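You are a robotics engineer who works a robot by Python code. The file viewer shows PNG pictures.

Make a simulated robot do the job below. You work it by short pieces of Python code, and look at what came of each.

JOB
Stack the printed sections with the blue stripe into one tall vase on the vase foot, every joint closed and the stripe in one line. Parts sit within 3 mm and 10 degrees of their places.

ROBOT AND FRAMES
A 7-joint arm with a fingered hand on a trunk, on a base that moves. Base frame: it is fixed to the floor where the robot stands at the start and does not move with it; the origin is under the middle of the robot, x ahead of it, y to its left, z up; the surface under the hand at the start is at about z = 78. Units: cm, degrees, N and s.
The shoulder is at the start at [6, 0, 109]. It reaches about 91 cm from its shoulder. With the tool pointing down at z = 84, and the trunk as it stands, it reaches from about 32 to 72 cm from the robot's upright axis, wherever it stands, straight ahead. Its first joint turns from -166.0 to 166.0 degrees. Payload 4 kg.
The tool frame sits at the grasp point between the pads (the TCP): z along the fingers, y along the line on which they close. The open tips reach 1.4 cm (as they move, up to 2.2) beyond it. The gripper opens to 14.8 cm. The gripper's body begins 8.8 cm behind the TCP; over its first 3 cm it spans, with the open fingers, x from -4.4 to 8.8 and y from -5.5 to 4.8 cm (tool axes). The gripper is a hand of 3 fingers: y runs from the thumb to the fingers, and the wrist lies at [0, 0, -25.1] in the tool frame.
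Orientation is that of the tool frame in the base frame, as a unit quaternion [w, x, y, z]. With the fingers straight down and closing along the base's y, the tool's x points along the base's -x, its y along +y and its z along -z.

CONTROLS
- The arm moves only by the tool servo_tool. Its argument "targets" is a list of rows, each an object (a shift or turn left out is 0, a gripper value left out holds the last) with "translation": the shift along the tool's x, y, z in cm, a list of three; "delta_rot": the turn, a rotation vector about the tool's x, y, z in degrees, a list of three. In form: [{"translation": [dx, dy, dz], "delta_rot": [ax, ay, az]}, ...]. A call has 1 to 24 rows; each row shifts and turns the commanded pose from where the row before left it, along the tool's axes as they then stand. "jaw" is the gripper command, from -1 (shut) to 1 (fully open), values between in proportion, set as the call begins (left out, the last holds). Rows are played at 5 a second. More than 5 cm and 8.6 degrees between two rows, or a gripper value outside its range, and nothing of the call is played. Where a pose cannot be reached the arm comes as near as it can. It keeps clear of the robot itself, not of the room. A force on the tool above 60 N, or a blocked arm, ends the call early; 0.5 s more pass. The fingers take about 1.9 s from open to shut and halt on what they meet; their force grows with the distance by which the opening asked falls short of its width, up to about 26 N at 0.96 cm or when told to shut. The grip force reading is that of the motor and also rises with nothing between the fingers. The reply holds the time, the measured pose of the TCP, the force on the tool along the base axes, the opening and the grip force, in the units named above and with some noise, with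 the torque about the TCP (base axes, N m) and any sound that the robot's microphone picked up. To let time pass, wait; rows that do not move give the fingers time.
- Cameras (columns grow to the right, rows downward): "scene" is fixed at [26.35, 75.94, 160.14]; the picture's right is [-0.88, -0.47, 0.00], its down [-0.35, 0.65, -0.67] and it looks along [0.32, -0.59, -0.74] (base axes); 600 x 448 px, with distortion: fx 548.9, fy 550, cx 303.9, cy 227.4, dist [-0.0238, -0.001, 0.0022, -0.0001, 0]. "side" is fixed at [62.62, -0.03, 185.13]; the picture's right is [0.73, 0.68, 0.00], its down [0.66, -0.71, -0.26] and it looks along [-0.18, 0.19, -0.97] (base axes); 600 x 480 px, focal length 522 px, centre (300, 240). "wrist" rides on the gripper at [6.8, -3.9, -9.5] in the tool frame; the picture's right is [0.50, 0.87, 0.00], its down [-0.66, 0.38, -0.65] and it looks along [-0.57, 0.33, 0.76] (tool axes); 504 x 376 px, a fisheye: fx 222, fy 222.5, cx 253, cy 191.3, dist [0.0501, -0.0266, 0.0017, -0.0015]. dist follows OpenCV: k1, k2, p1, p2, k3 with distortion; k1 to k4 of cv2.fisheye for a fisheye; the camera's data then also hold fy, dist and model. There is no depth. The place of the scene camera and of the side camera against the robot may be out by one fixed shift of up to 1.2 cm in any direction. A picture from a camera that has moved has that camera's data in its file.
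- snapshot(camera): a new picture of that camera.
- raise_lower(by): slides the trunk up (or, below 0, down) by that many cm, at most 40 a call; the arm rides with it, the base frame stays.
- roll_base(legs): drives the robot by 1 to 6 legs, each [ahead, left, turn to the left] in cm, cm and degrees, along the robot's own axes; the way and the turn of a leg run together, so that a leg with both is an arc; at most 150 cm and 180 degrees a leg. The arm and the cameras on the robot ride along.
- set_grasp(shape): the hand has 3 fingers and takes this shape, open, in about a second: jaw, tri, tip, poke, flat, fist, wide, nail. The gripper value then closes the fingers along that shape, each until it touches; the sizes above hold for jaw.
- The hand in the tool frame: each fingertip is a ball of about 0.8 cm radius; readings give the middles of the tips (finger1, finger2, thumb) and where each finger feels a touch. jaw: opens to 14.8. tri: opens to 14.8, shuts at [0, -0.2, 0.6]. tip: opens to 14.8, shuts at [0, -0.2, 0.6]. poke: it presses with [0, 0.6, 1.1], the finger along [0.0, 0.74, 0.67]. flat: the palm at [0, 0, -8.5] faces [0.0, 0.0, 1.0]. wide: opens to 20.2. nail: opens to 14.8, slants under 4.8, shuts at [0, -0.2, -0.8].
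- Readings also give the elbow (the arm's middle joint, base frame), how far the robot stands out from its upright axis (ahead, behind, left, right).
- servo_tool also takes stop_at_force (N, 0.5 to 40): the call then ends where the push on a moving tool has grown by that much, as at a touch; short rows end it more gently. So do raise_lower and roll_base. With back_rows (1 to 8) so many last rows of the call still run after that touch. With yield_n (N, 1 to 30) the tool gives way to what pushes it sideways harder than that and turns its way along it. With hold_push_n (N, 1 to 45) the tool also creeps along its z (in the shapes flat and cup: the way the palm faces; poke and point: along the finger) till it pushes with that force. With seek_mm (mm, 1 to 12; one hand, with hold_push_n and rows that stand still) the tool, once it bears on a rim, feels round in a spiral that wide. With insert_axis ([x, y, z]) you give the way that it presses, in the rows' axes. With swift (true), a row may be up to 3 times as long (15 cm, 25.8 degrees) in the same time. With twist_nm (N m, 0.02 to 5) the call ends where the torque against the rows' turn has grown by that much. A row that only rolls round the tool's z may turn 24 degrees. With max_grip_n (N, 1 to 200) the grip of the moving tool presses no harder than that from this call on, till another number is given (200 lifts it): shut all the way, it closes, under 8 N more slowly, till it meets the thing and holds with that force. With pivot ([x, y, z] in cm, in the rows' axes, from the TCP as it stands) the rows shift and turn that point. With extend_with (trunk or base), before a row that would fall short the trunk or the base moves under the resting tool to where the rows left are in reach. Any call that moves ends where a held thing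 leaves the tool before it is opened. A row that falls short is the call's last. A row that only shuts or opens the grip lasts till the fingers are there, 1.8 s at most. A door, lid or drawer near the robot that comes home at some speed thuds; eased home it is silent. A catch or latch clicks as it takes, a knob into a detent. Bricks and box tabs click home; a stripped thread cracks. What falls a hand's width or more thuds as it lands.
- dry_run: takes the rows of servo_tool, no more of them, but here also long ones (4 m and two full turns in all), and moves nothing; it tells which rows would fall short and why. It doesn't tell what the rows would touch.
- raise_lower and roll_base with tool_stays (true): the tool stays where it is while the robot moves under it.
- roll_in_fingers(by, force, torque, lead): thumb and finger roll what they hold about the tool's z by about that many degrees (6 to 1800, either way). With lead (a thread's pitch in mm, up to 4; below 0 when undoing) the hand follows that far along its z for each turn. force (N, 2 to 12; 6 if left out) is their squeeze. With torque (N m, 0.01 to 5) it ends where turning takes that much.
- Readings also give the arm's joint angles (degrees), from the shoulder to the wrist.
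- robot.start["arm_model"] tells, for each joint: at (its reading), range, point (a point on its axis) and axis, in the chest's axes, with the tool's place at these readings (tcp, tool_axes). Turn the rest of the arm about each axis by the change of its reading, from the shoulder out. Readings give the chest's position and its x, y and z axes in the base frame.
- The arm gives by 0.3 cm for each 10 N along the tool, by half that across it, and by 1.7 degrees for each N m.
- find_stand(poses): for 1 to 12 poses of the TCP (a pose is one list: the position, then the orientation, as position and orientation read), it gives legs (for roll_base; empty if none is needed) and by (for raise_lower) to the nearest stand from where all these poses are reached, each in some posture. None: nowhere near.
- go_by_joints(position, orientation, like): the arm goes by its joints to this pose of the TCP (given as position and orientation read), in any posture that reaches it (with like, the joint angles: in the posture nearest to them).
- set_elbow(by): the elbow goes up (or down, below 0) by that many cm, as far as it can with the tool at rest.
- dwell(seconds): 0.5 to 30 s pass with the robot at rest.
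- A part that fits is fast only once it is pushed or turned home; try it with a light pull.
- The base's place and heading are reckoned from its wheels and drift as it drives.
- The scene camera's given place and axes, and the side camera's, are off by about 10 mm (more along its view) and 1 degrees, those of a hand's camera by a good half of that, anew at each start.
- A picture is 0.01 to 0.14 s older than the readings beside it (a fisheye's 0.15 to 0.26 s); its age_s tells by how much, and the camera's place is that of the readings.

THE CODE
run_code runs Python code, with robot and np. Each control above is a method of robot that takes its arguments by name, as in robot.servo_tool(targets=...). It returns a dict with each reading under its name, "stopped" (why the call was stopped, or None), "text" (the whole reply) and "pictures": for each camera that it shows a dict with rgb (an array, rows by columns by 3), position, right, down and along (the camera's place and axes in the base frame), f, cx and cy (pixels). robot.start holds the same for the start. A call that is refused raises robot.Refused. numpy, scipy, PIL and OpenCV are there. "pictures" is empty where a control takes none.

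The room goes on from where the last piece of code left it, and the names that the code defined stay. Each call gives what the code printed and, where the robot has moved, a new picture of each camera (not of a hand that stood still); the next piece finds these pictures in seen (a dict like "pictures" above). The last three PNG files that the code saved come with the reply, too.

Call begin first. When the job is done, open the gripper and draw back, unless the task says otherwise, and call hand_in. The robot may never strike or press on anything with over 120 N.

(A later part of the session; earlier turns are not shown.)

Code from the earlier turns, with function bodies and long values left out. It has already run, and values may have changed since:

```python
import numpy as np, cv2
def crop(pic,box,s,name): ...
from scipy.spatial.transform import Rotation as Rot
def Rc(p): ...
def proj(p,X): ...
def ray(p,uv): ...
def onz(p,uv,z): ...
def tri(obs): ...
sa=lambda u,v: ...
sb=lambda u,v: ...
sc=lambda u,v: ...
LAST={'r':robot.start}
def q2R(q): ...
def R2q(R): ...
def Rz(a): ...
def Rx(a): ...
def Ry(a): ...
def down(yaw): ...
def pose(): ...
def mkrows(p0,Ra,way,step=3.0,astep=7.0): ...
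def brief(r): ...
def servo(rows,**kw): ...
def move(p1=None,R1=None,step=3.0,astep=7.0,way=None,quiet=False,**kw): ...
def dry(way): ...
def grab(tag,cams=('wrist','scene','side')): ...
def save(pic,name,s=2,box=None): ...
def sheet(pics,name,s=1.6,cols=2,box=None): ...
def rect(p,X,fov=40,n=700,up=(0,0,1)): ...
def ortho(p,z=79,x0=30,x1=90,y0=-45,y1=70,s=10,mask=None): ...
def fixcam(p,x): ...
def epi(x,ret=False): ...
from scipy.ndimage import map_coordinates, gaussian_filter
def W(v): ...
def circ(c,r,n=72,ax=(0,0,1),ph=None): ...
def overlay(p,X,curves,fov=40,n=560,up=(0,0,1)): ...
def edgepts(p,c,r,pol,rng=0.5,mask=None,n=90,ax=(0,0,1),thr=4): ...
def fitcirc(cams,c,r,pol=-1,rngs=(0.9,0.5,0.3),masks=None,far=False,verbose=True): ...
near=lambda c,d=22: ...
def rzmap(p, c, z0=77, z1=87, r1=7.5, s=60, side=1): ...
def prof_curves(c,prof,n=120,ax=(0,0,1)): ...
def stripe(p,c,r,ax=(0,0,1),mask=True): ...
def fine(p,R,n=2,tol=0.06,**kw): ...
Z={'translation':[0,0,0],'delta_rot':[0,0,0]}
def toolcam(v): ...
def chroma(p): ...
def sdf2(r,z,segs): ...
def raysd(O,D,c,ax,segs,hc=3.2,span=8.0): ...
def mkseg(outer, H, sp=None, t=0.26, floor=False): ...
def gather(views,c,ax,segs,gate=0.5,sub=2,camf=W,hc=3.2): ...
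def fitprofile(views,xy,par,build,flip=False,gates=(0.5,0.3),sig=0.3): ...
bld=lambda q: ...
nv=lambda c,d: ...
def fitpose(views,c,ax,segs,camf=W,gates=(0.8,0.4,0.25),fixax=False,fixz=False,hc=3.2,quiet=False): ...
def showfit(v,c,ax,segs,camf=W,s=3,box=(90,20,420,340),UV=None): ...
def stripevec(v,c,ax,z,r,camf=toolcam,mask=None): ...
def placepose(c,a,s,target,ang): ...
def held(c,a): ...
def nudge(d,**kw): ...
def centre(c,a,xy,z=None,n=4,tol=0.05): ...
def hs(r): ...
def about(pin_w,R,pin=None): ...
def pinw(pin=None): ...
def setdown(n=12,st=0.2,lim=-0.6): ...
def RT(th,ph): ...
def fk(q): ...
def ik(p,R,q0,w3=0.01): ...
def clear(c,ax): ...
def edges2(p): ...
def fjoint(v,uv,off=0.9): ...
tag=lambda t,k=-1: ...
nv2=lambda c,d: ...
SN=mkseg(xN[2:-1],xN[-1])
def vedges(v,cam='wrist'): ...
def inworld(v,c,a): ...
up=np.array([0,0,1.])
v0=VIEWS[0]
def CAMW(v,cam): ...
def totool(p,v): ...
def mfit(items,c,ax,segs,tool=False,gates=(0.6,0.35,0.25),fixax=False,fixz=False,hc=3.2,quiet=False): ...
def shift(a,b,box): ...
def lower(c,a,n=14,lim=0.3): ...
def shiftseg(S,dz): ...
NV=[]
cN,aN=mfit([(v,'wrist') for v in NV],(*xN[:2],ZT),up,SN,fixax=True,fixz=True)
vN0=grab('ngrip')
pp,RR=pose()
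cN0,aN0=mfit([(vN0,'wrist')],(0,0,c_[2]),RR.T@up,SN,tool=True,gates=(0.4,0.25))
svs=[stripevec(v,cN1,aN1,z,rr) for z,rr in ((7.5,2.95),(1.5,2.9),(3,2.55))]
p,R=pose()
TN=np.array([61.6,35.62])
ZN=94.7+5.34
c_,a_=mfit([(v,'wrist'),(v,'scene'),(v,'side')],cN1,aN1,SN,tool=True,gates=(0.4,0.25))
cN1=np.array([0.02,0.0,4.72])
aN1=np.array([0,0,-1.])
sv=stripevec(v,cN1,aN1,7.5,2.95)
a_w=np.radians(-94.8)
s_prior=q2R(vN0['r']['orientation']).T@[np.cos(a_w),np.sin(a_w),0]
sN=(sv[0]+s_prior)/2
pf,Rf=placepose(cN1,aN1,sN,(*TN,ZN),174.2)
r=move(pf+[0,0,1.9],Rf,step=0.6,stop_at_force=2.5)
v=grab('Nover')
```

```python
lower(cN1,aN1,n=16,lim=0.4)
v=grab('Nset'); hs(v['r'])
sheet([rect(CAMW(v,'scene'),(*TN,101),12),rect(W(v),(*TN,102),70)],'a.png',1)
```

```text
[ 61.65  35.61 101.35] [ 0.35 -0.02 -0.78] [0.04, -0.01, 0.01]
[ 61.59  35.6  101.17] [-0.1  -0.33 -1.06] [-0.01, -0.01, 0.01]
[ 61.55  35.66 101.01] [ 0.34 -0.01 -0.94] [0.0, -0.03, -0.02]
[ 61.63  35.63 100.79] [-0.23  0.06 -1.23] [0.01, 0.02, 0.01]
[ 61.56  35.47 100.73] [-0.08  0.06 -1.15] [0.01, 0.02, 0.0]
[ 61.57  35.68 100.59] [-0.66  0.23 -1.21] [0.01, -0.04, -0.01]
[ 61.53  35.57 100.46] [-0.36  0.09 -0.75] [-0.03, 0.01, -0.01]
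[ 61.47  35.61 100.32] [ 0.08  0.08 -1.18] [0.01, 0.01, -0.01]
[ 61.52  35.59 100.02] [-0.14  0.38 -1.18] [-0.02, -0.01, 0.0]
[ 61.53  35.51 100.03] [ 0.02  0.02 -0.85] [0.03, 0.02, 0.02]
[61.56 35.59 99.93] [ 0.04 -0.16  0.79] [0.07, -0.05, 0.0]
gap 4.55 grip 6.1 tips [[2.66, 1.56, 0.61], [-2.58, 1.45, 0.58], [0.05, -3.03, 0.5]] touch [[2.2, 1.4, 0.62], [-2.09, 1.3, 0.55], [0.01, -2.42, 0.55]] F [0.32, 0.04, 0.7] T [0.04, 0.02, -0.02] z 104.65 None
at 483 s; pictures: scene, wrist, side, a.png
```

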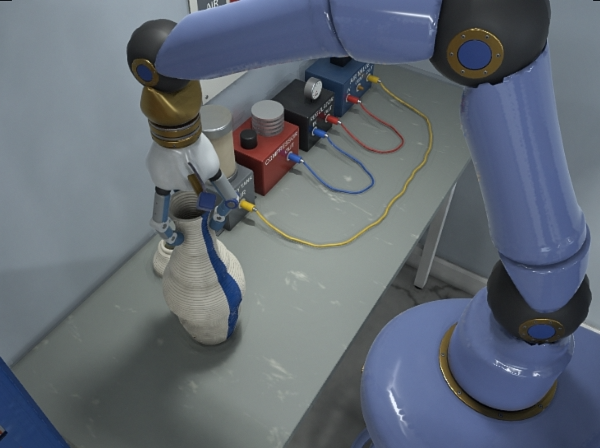

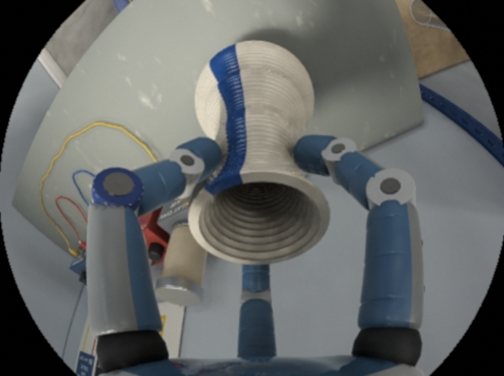

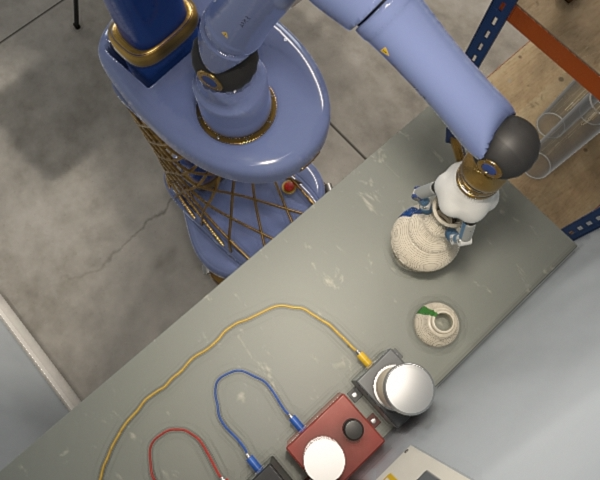

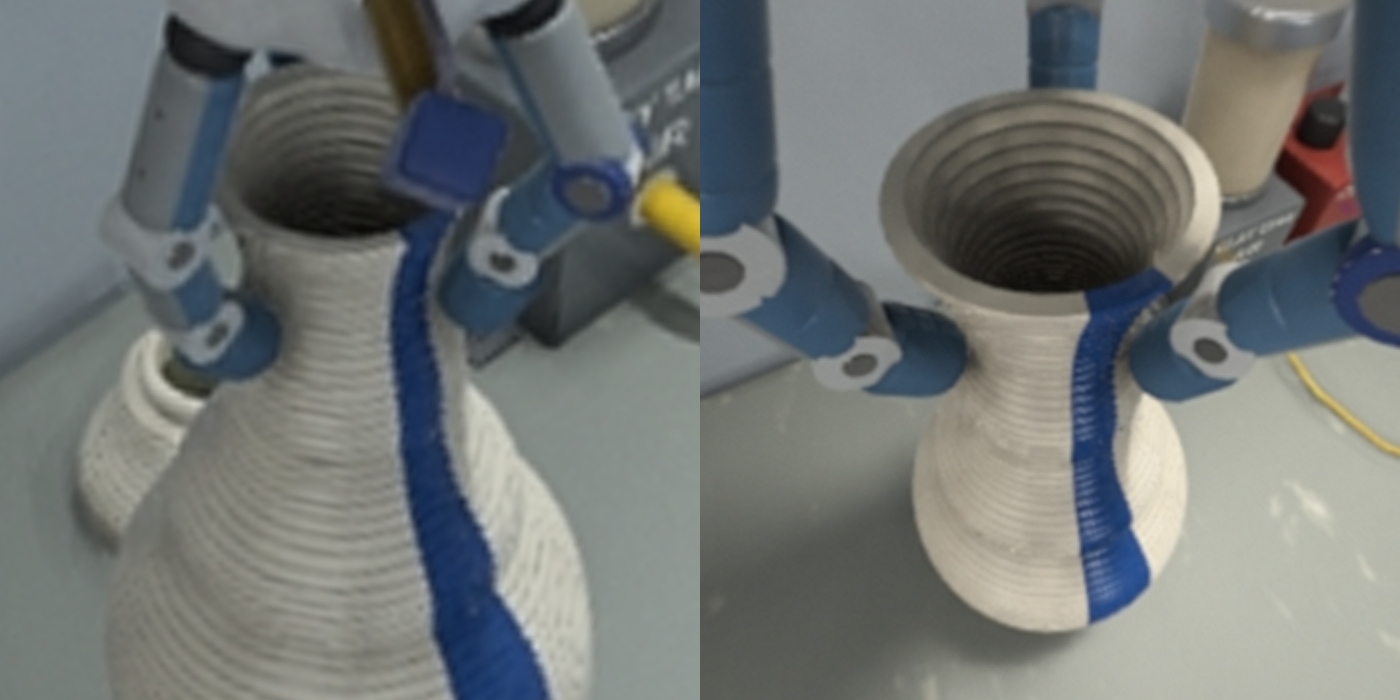

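```python
for j in (-0.42,-0.37,-0.32,-0.2,0.3,1):
    r=servo([Z]*3,jaw=j); print(j,r['finger_gap'],r['mean force'])
p,R=pose(); r=move(p+[0,0,9],R,step=1.5,stop_at_force=3)
FV=[grab('f0')]
r=move((52,18,113),R,step=2)
r=robot.set_elbow(by=25); LAST['r']=r
FV.append(grab('f1')); print(r['joint angles'])
sheet([rect(CAMW(FV[-1],'scene'),(*TN,94),22,900),rect(CAMW(FV[-1],'side'),(*TN,94),16,900,up=(1,0,0))],'a.png',0.9)
```

```text
-0.42 4.53 [0.24, -0.11, 0.53]
-0.37 4.68 [-0.18, 0.12, 0.59]
-0.32 5.19 [-0.25, -0.34, 0.41]
-0.2 5.96 [0.08, 0.01, -0.16]
0.3 9.52 [-0.12, -0.1, -0.01]
1 14.7 [0.05, -0.04, 0.03]
t 493.9 pos [61.69, 35.48, 113.38] z_tool [ 0.004 -0.    -1.   ] yaw -65.9 F [-0.2, 0.6, -0.4] T [-0.01, -0.03, -0.01] gap 14.7 grip 0.0 stop None
t 496.9 pos [51.77, 18.02, 113.19] z_tool [ 0.006  0.001 -1.   ] yaw -65.9 F [-0.5, -0.2, -0.2] T [0.01, 0.03, -0.01] gap 14.7 grip 0.0 stop None
[-1.1, 1.2, -19.3, 102.8, 0.5, 75.8, -42.9]
at 498 s; pictures: scene, wrist, side, a.png
```

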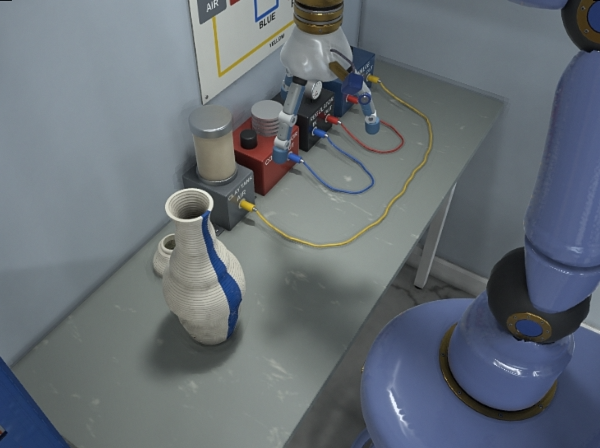

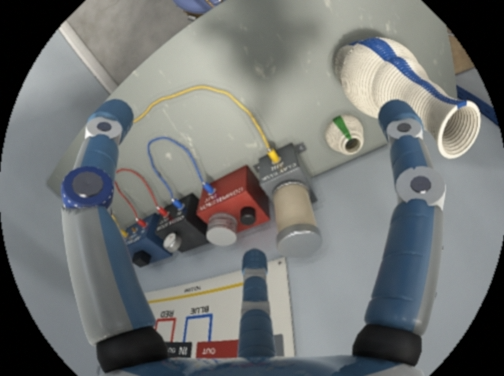

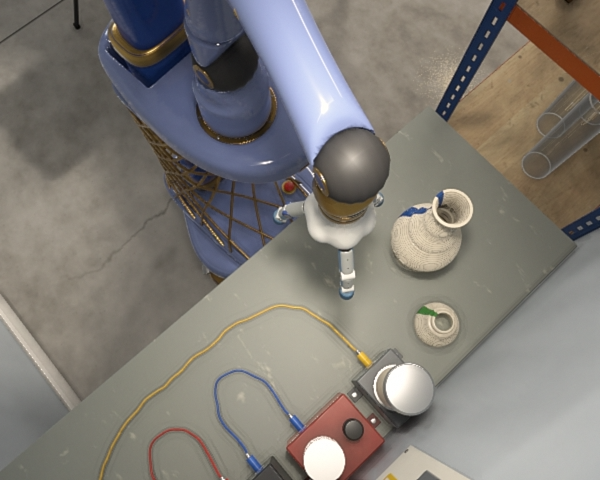

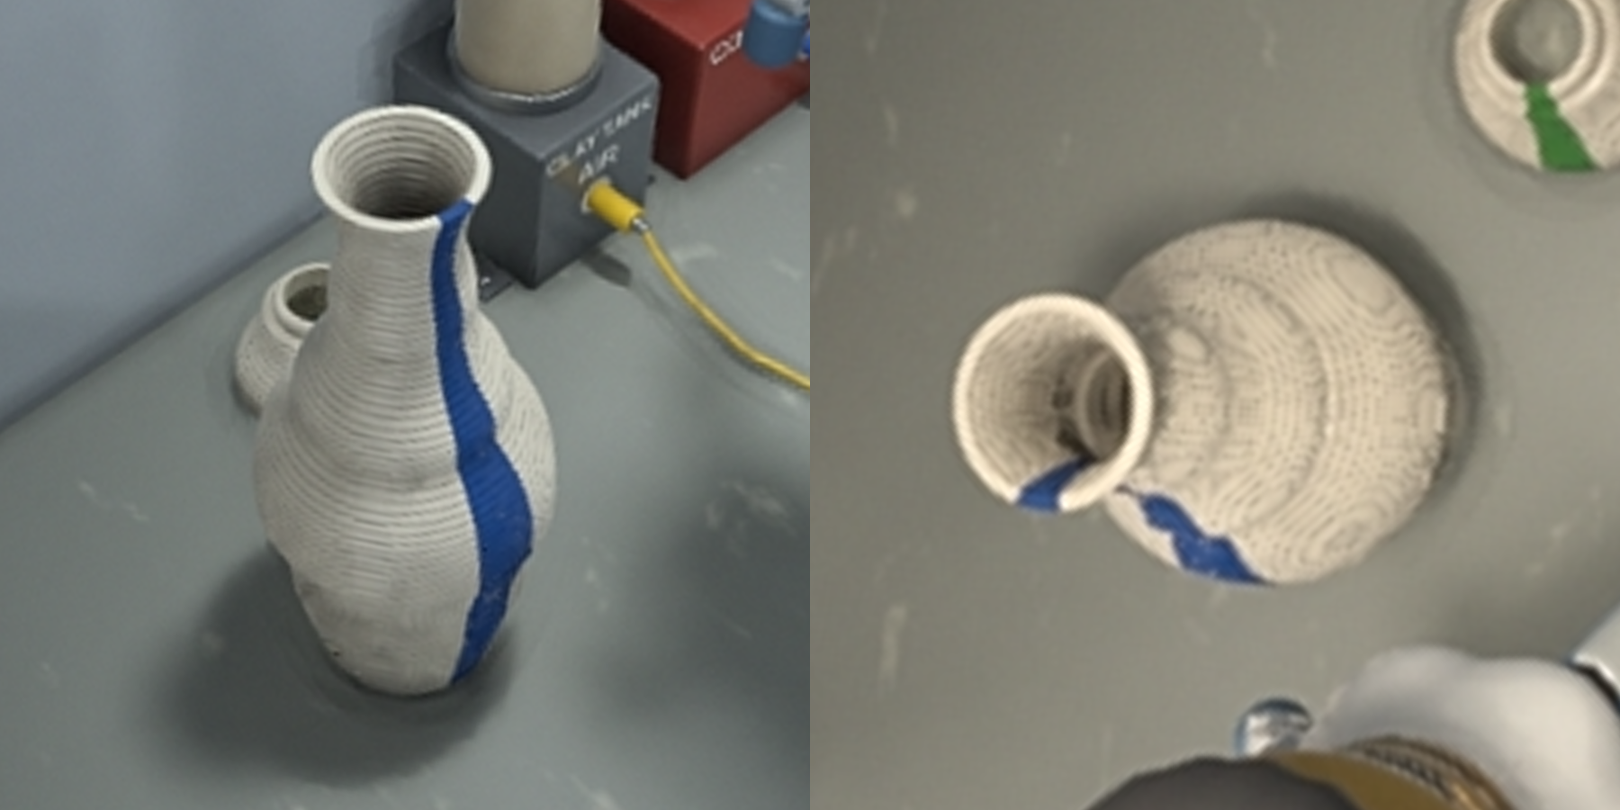

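```python
def viewpose(d,dist,z,tilt,off=0):
    u=np.array([np.cos(np.radians(d+off)),np.sin(np.radians(d+off)),0]); axr=np.cross(u,up)
    R=Rot.from_rotvec(axr*np.radians(tilt)).as_matrix()@down(d+off-30)
    return np.r_[TN-dist*np.array([np.cos(np.radians(d)),np.sin(np.radians(d))]),z],R
pa,Ra=viewpose(72,20,91,45,-17); print(pa,Ra[:,2])
pb,Rb=viewpose(0,18,97,22,-17); print(pb,Rb[:,2])
way=[((53,14,106),down(20)),(pa+[0,0,6],Ra),(pa,Ra)]
print(dry(way)); 
r=move(way=way,step=2,astep=6,stop_at_force=5); FV.append(grab('fa')); print(r['joint angles'],r['elbow'])
sheet([rect(W(FV[-1]),(*TN,92.5),60,1100)],'a.png',1,1)
```

```text
[55.41966011 16.59886967 91.        ] [ 0.40557979  0.57922797 -0.70710678]
[43.6  35.62 97.  ] [ 0.35823807 -0.10952437 -0.92718385]
every row is in reach
fingertips at the last pose, as now bent (base frame): [[48.3, 18.7, 87.8], [59.1, 21.7, 96.4], [59.9, 10.5, 87.7]]
t 508.3 pos [55.58, 16.82, 91.02] z_tool [ 0.402  0.579 -0.709] yaw 32.8 F [0.6, 0.6, 0.6] T [-0.01, 0.03, -0.01] gap 14.7 grip 0.0 stop None
[87.5, 47.5, 54.8, 119.6, 12.6, 35.3, -167.6] [20.88, 3.49, 130.07]
at 509 s; pictures: scene, wrist, side, a.png
```

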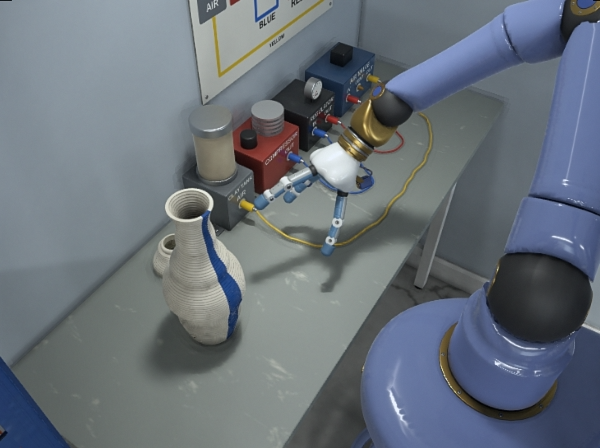

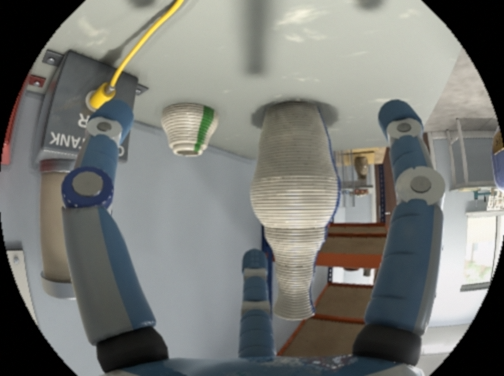

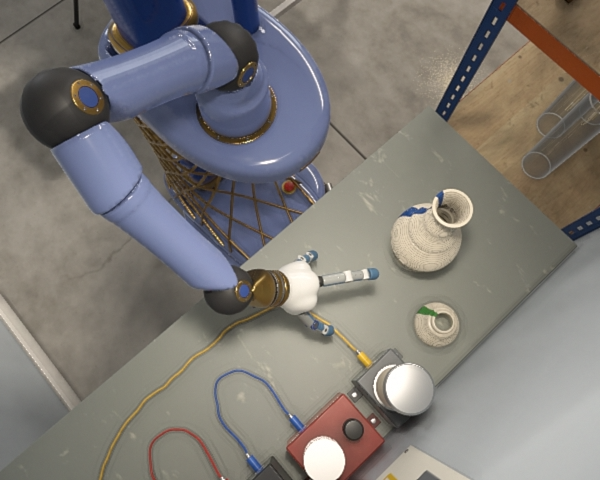

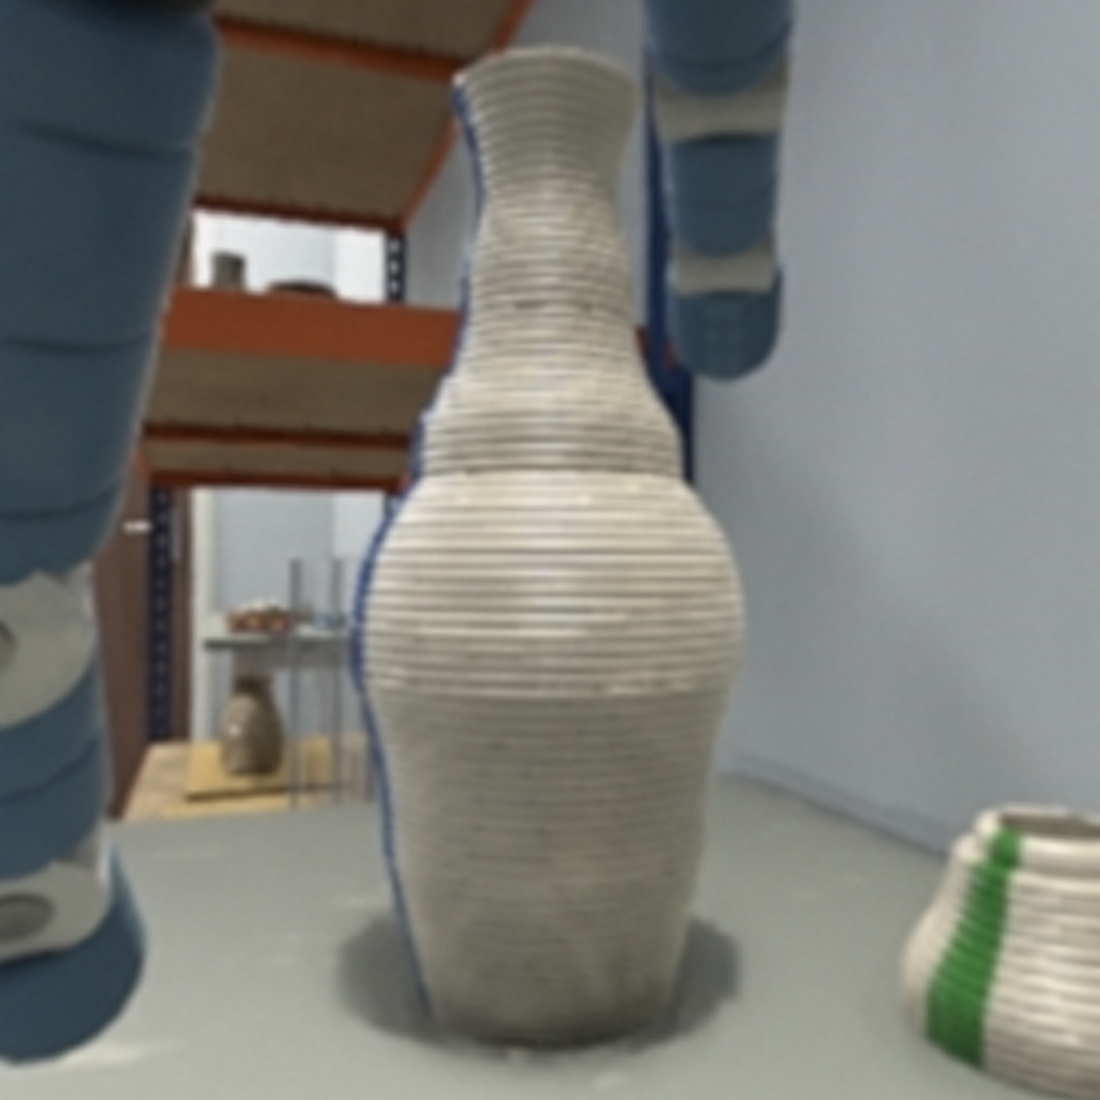

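```python
way=[(pa+[-3,-1,7],Ra),((46,20,102),down(-20)),(pb+[0,-4,3],Rb),(pb,Rb)]
print(dry(way))
r=move(way=way,step=2,astep=6,stop_at_force=5); FV.append(grab('fb')); print(r['joint angles'],r['elbow'])
v=FV[-1]
for name,z,rr in (('foot',80.5,4.6),('foot',82.5,5.1),('ring',84.5,5.25),('ring',87.5,5.85),('bowl',90.5,6.36),('bowl',93.2,5.65),('cone',96,4.35),('cone',98.7,3.2),('neck',101.5,2.9),('neck',104,2.4)):
    out=[]
    for p in (W(v),CAMW(FV[1],'scene')):
        ph=np.radians(np.arange(135,215,0.5)); uv=proj(p,circ((*TN,z),rr,ph=ph)); im=p['rgb'].astype(float)
        ch=[map_coordinates(im[...,k],[uv[:,1],uv[:,0]],order=1) for k in range(3)]; on=(ch[2]-ch[0])/(ch[2]+ch[0]+1)>0.15
        out.append((round(float(np.degrees(ph[on]).mean()),1),on.sum()/2) if on.any() else None)
    print(name,z,out)
sheet([rect(W(v),(*TN,93),64,1100)],'a.png',1,1)
```

```text
would fall short: row 3, 4 (row 3: joint 4 at its end (1 is at the shoulder); short by 3.4 cm and 10.0 degrees; the last pose is in reach with the trunk moved by -10.0 cm; with extend_with the robot looks for a place from which the rows are in reach)
fingertips at the last pose, as now bent (base frame): [[42.2, 43.2, 95.0], [51.0, 33.1, 99.6], [38.1, 29.6, 94.9]]
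t 520.2 pos [44.31, 28.49, 100.56] z_tool [ 0.269 -0.066 -0.961] yaw -38.8 F [0.4, 0.4, -0.1] T [0.01, 0.01, 0.02] gap 14.7 grip 0.0 stop None
[79.9, -46.7, 56.7, 146.8, 52.1, 56.8, -106.6] [15.99, 52.82, 133.54]
foot 80.5 [(173.8, np.float64(24.0)), (188.8, np.float64(52.0))]
foot 82.5 [(173.8, np.float64(25.0)), (177.5, np.float64(31.5))]
ring 84.5 [(174.5, np.float64(25.5)), (185.5, np.float64(41.0))]
ring 87.5 [(174.5, np.float64(25.5)), (180.5, np.float64(35.5))]
bowl 90.5 [(175.2, np.float64(26.0)), (173.8, np.float64(27.0))]
bowl 93.2 [(175.2, np.float64(26.0)), (173.5, np.float64(26.5))]
cone 96 [(173.8, np.float64(26.0)), (172.5, np.float64(26.5))]
cone 98.7 [(174.2, np.float64(24.0)), (170.5, np.float64(25.5))]
neck 101.5 [(174.5, np.float64(22.5)), (167.5, np.float64(24.5))]
neck 104 [(175.2, np.float64(22.0)), (166.8, np.float64(23.0))]
at 521 s; pictures: scene, wrist, side, a.png
```

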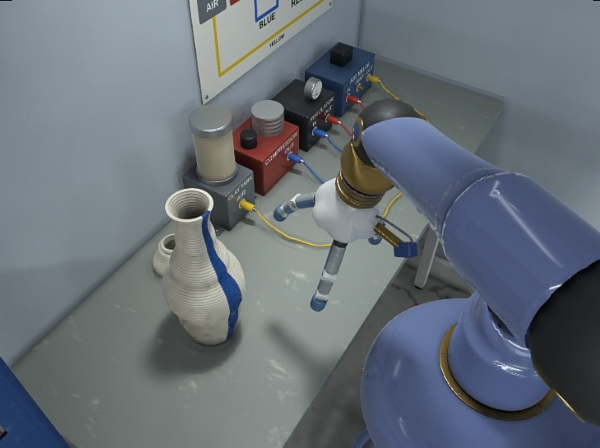

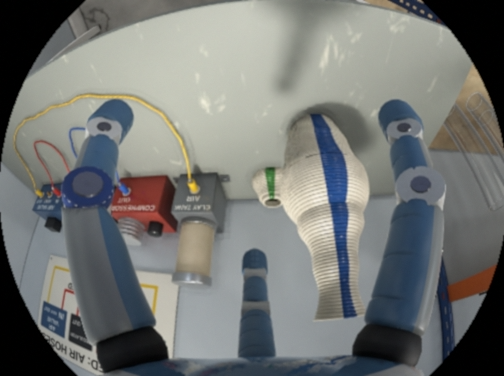

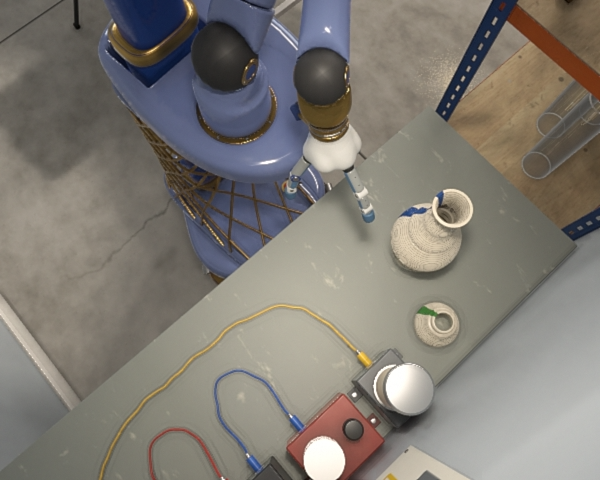

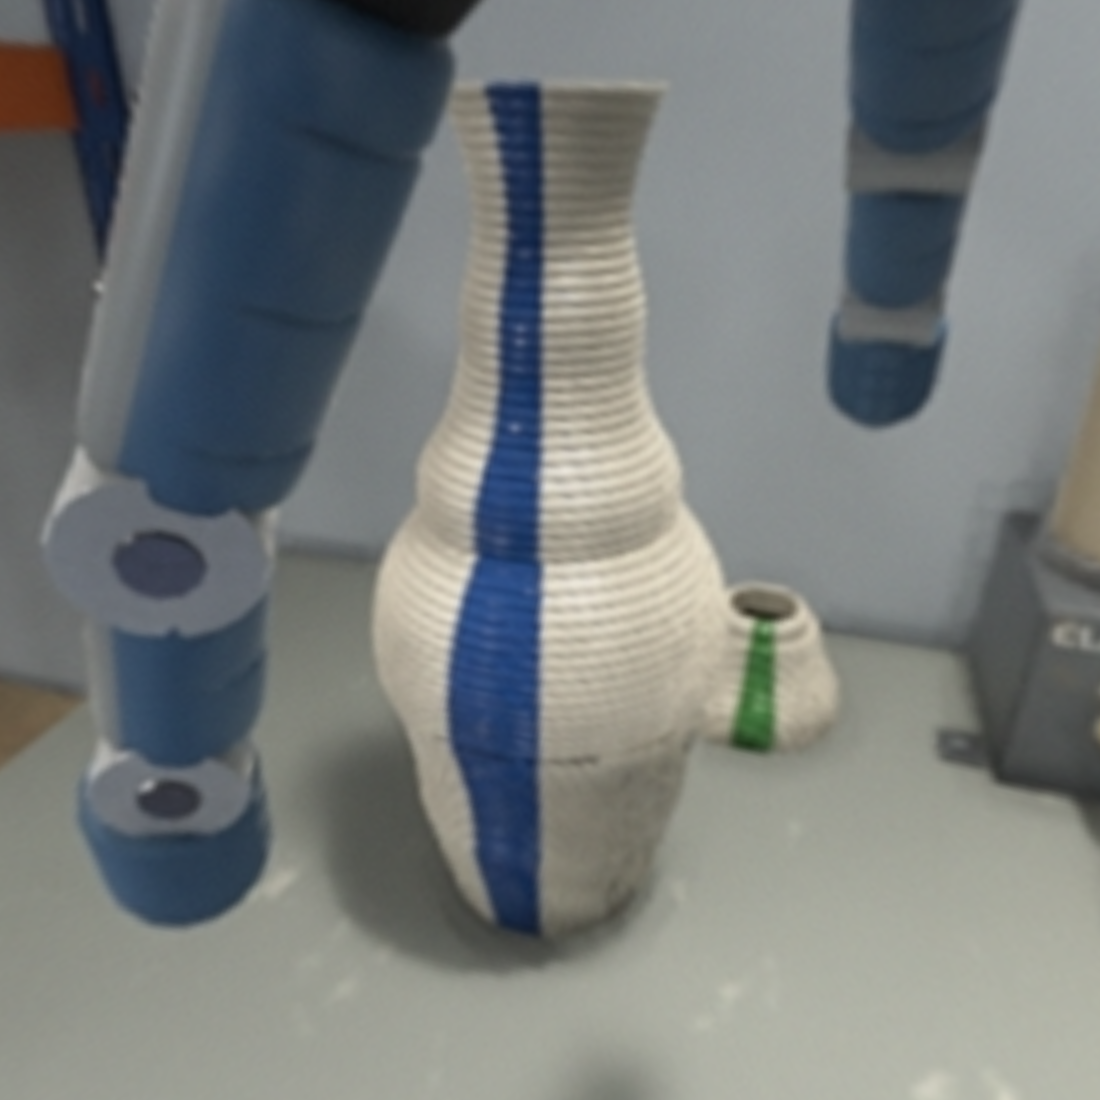

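```python
p,R=pose()
way=[(p+[0,-1,8],down(-38)),((44,22,118),down(-38))]
t=dry(way); print(t)
if t.startswith('every'):
    r=move(way=way,step=1.5,astep=4,stop_at_force=6); print(r['joint angles'],r['elbow'])
    LAST['r']=robot.dwell(seconds=3); v=grab('end')
    print('vase shift px',shift(FV[1]['side'],v['side'],(432,186,476,232)),'green shift px',shift(v0['side'],v['side'],(412,300,462,350)))
    sheet([rect(CAMW(v,'scene'),(*TN,94),22,800),rect(CAMW(v,'side'),(68,30,88),24,800,up=(1,0,0))],'a.png',0.9)
```

```text
every row is in reach
fingertips at the last pose, as now bent (base frame): [[41.2, 29.6, 117.3], [52.4, 20.8, 117.2], [39.3, 15.5, 117.3]]
t 528.8 pos [44.34, 21.96, 117.92] z_tool [-0.003  0.003 -1.   ] yaw -37.9 F [-0.7, -0.1, 0.2] T [0.0, -0.01, 0.0] gap 14.7 grip 0.1 stop None
[96.8, -31.7, 52.7, 108.9, 24.8, 91.9, -100.5] [21.76, 44.9, 138.65]
vase shift px [0.01 0.  ] green shift px [0.19 0.1 ]
at 532 s; pictures: scene, wrist, side, a.png
```

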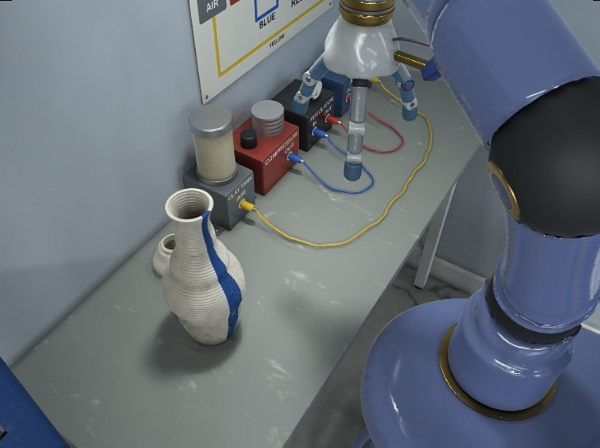

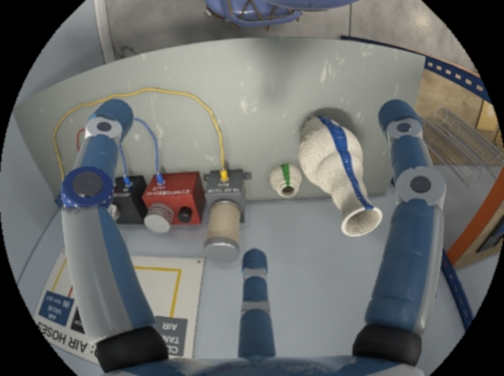

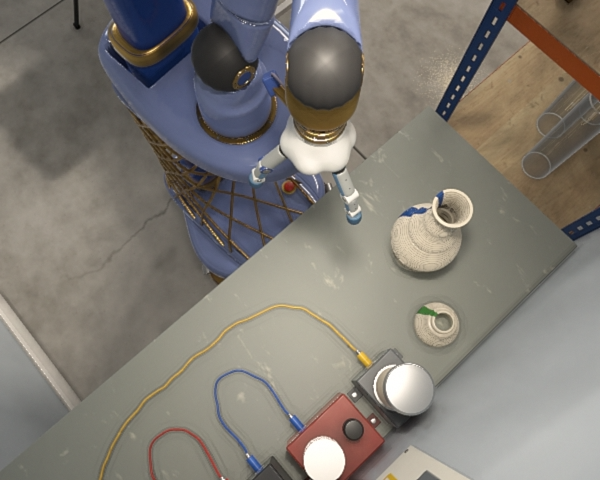

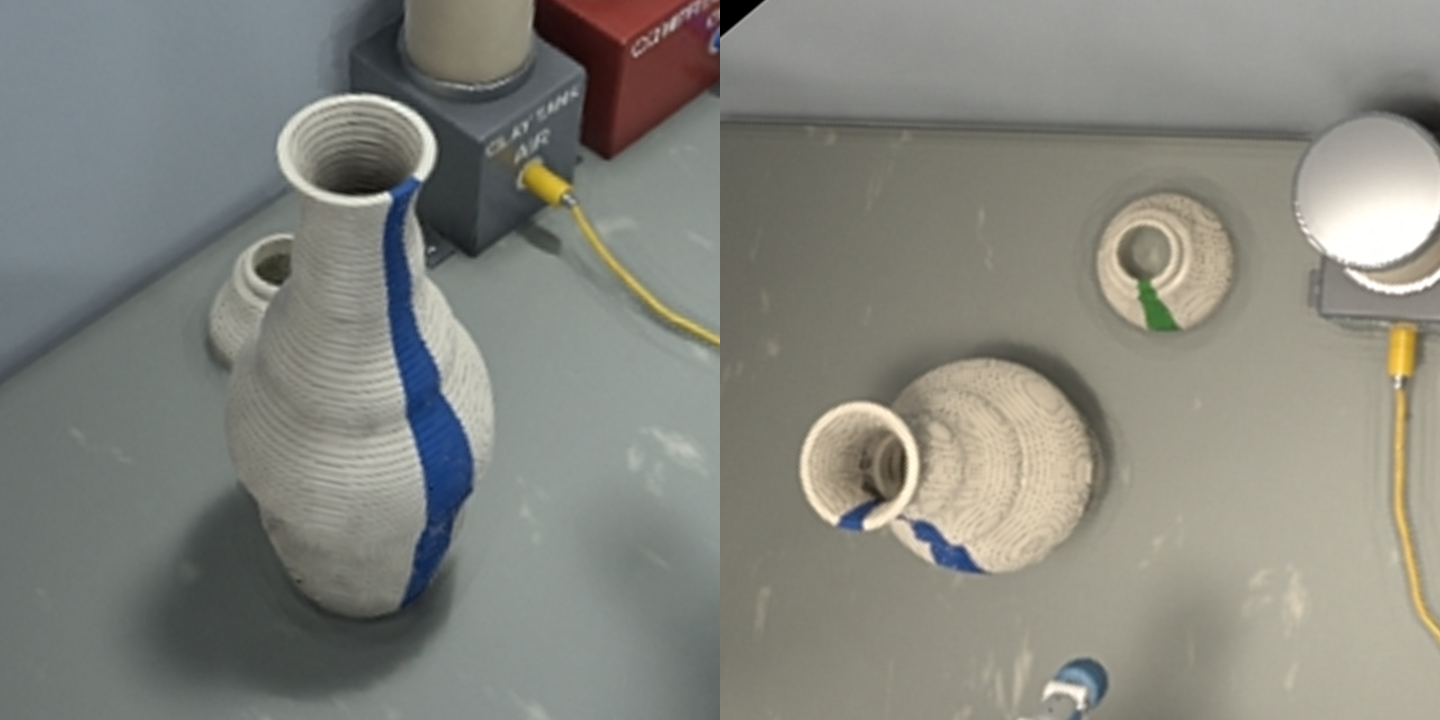

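Request:
hand_in()

```text
Handed in.
```

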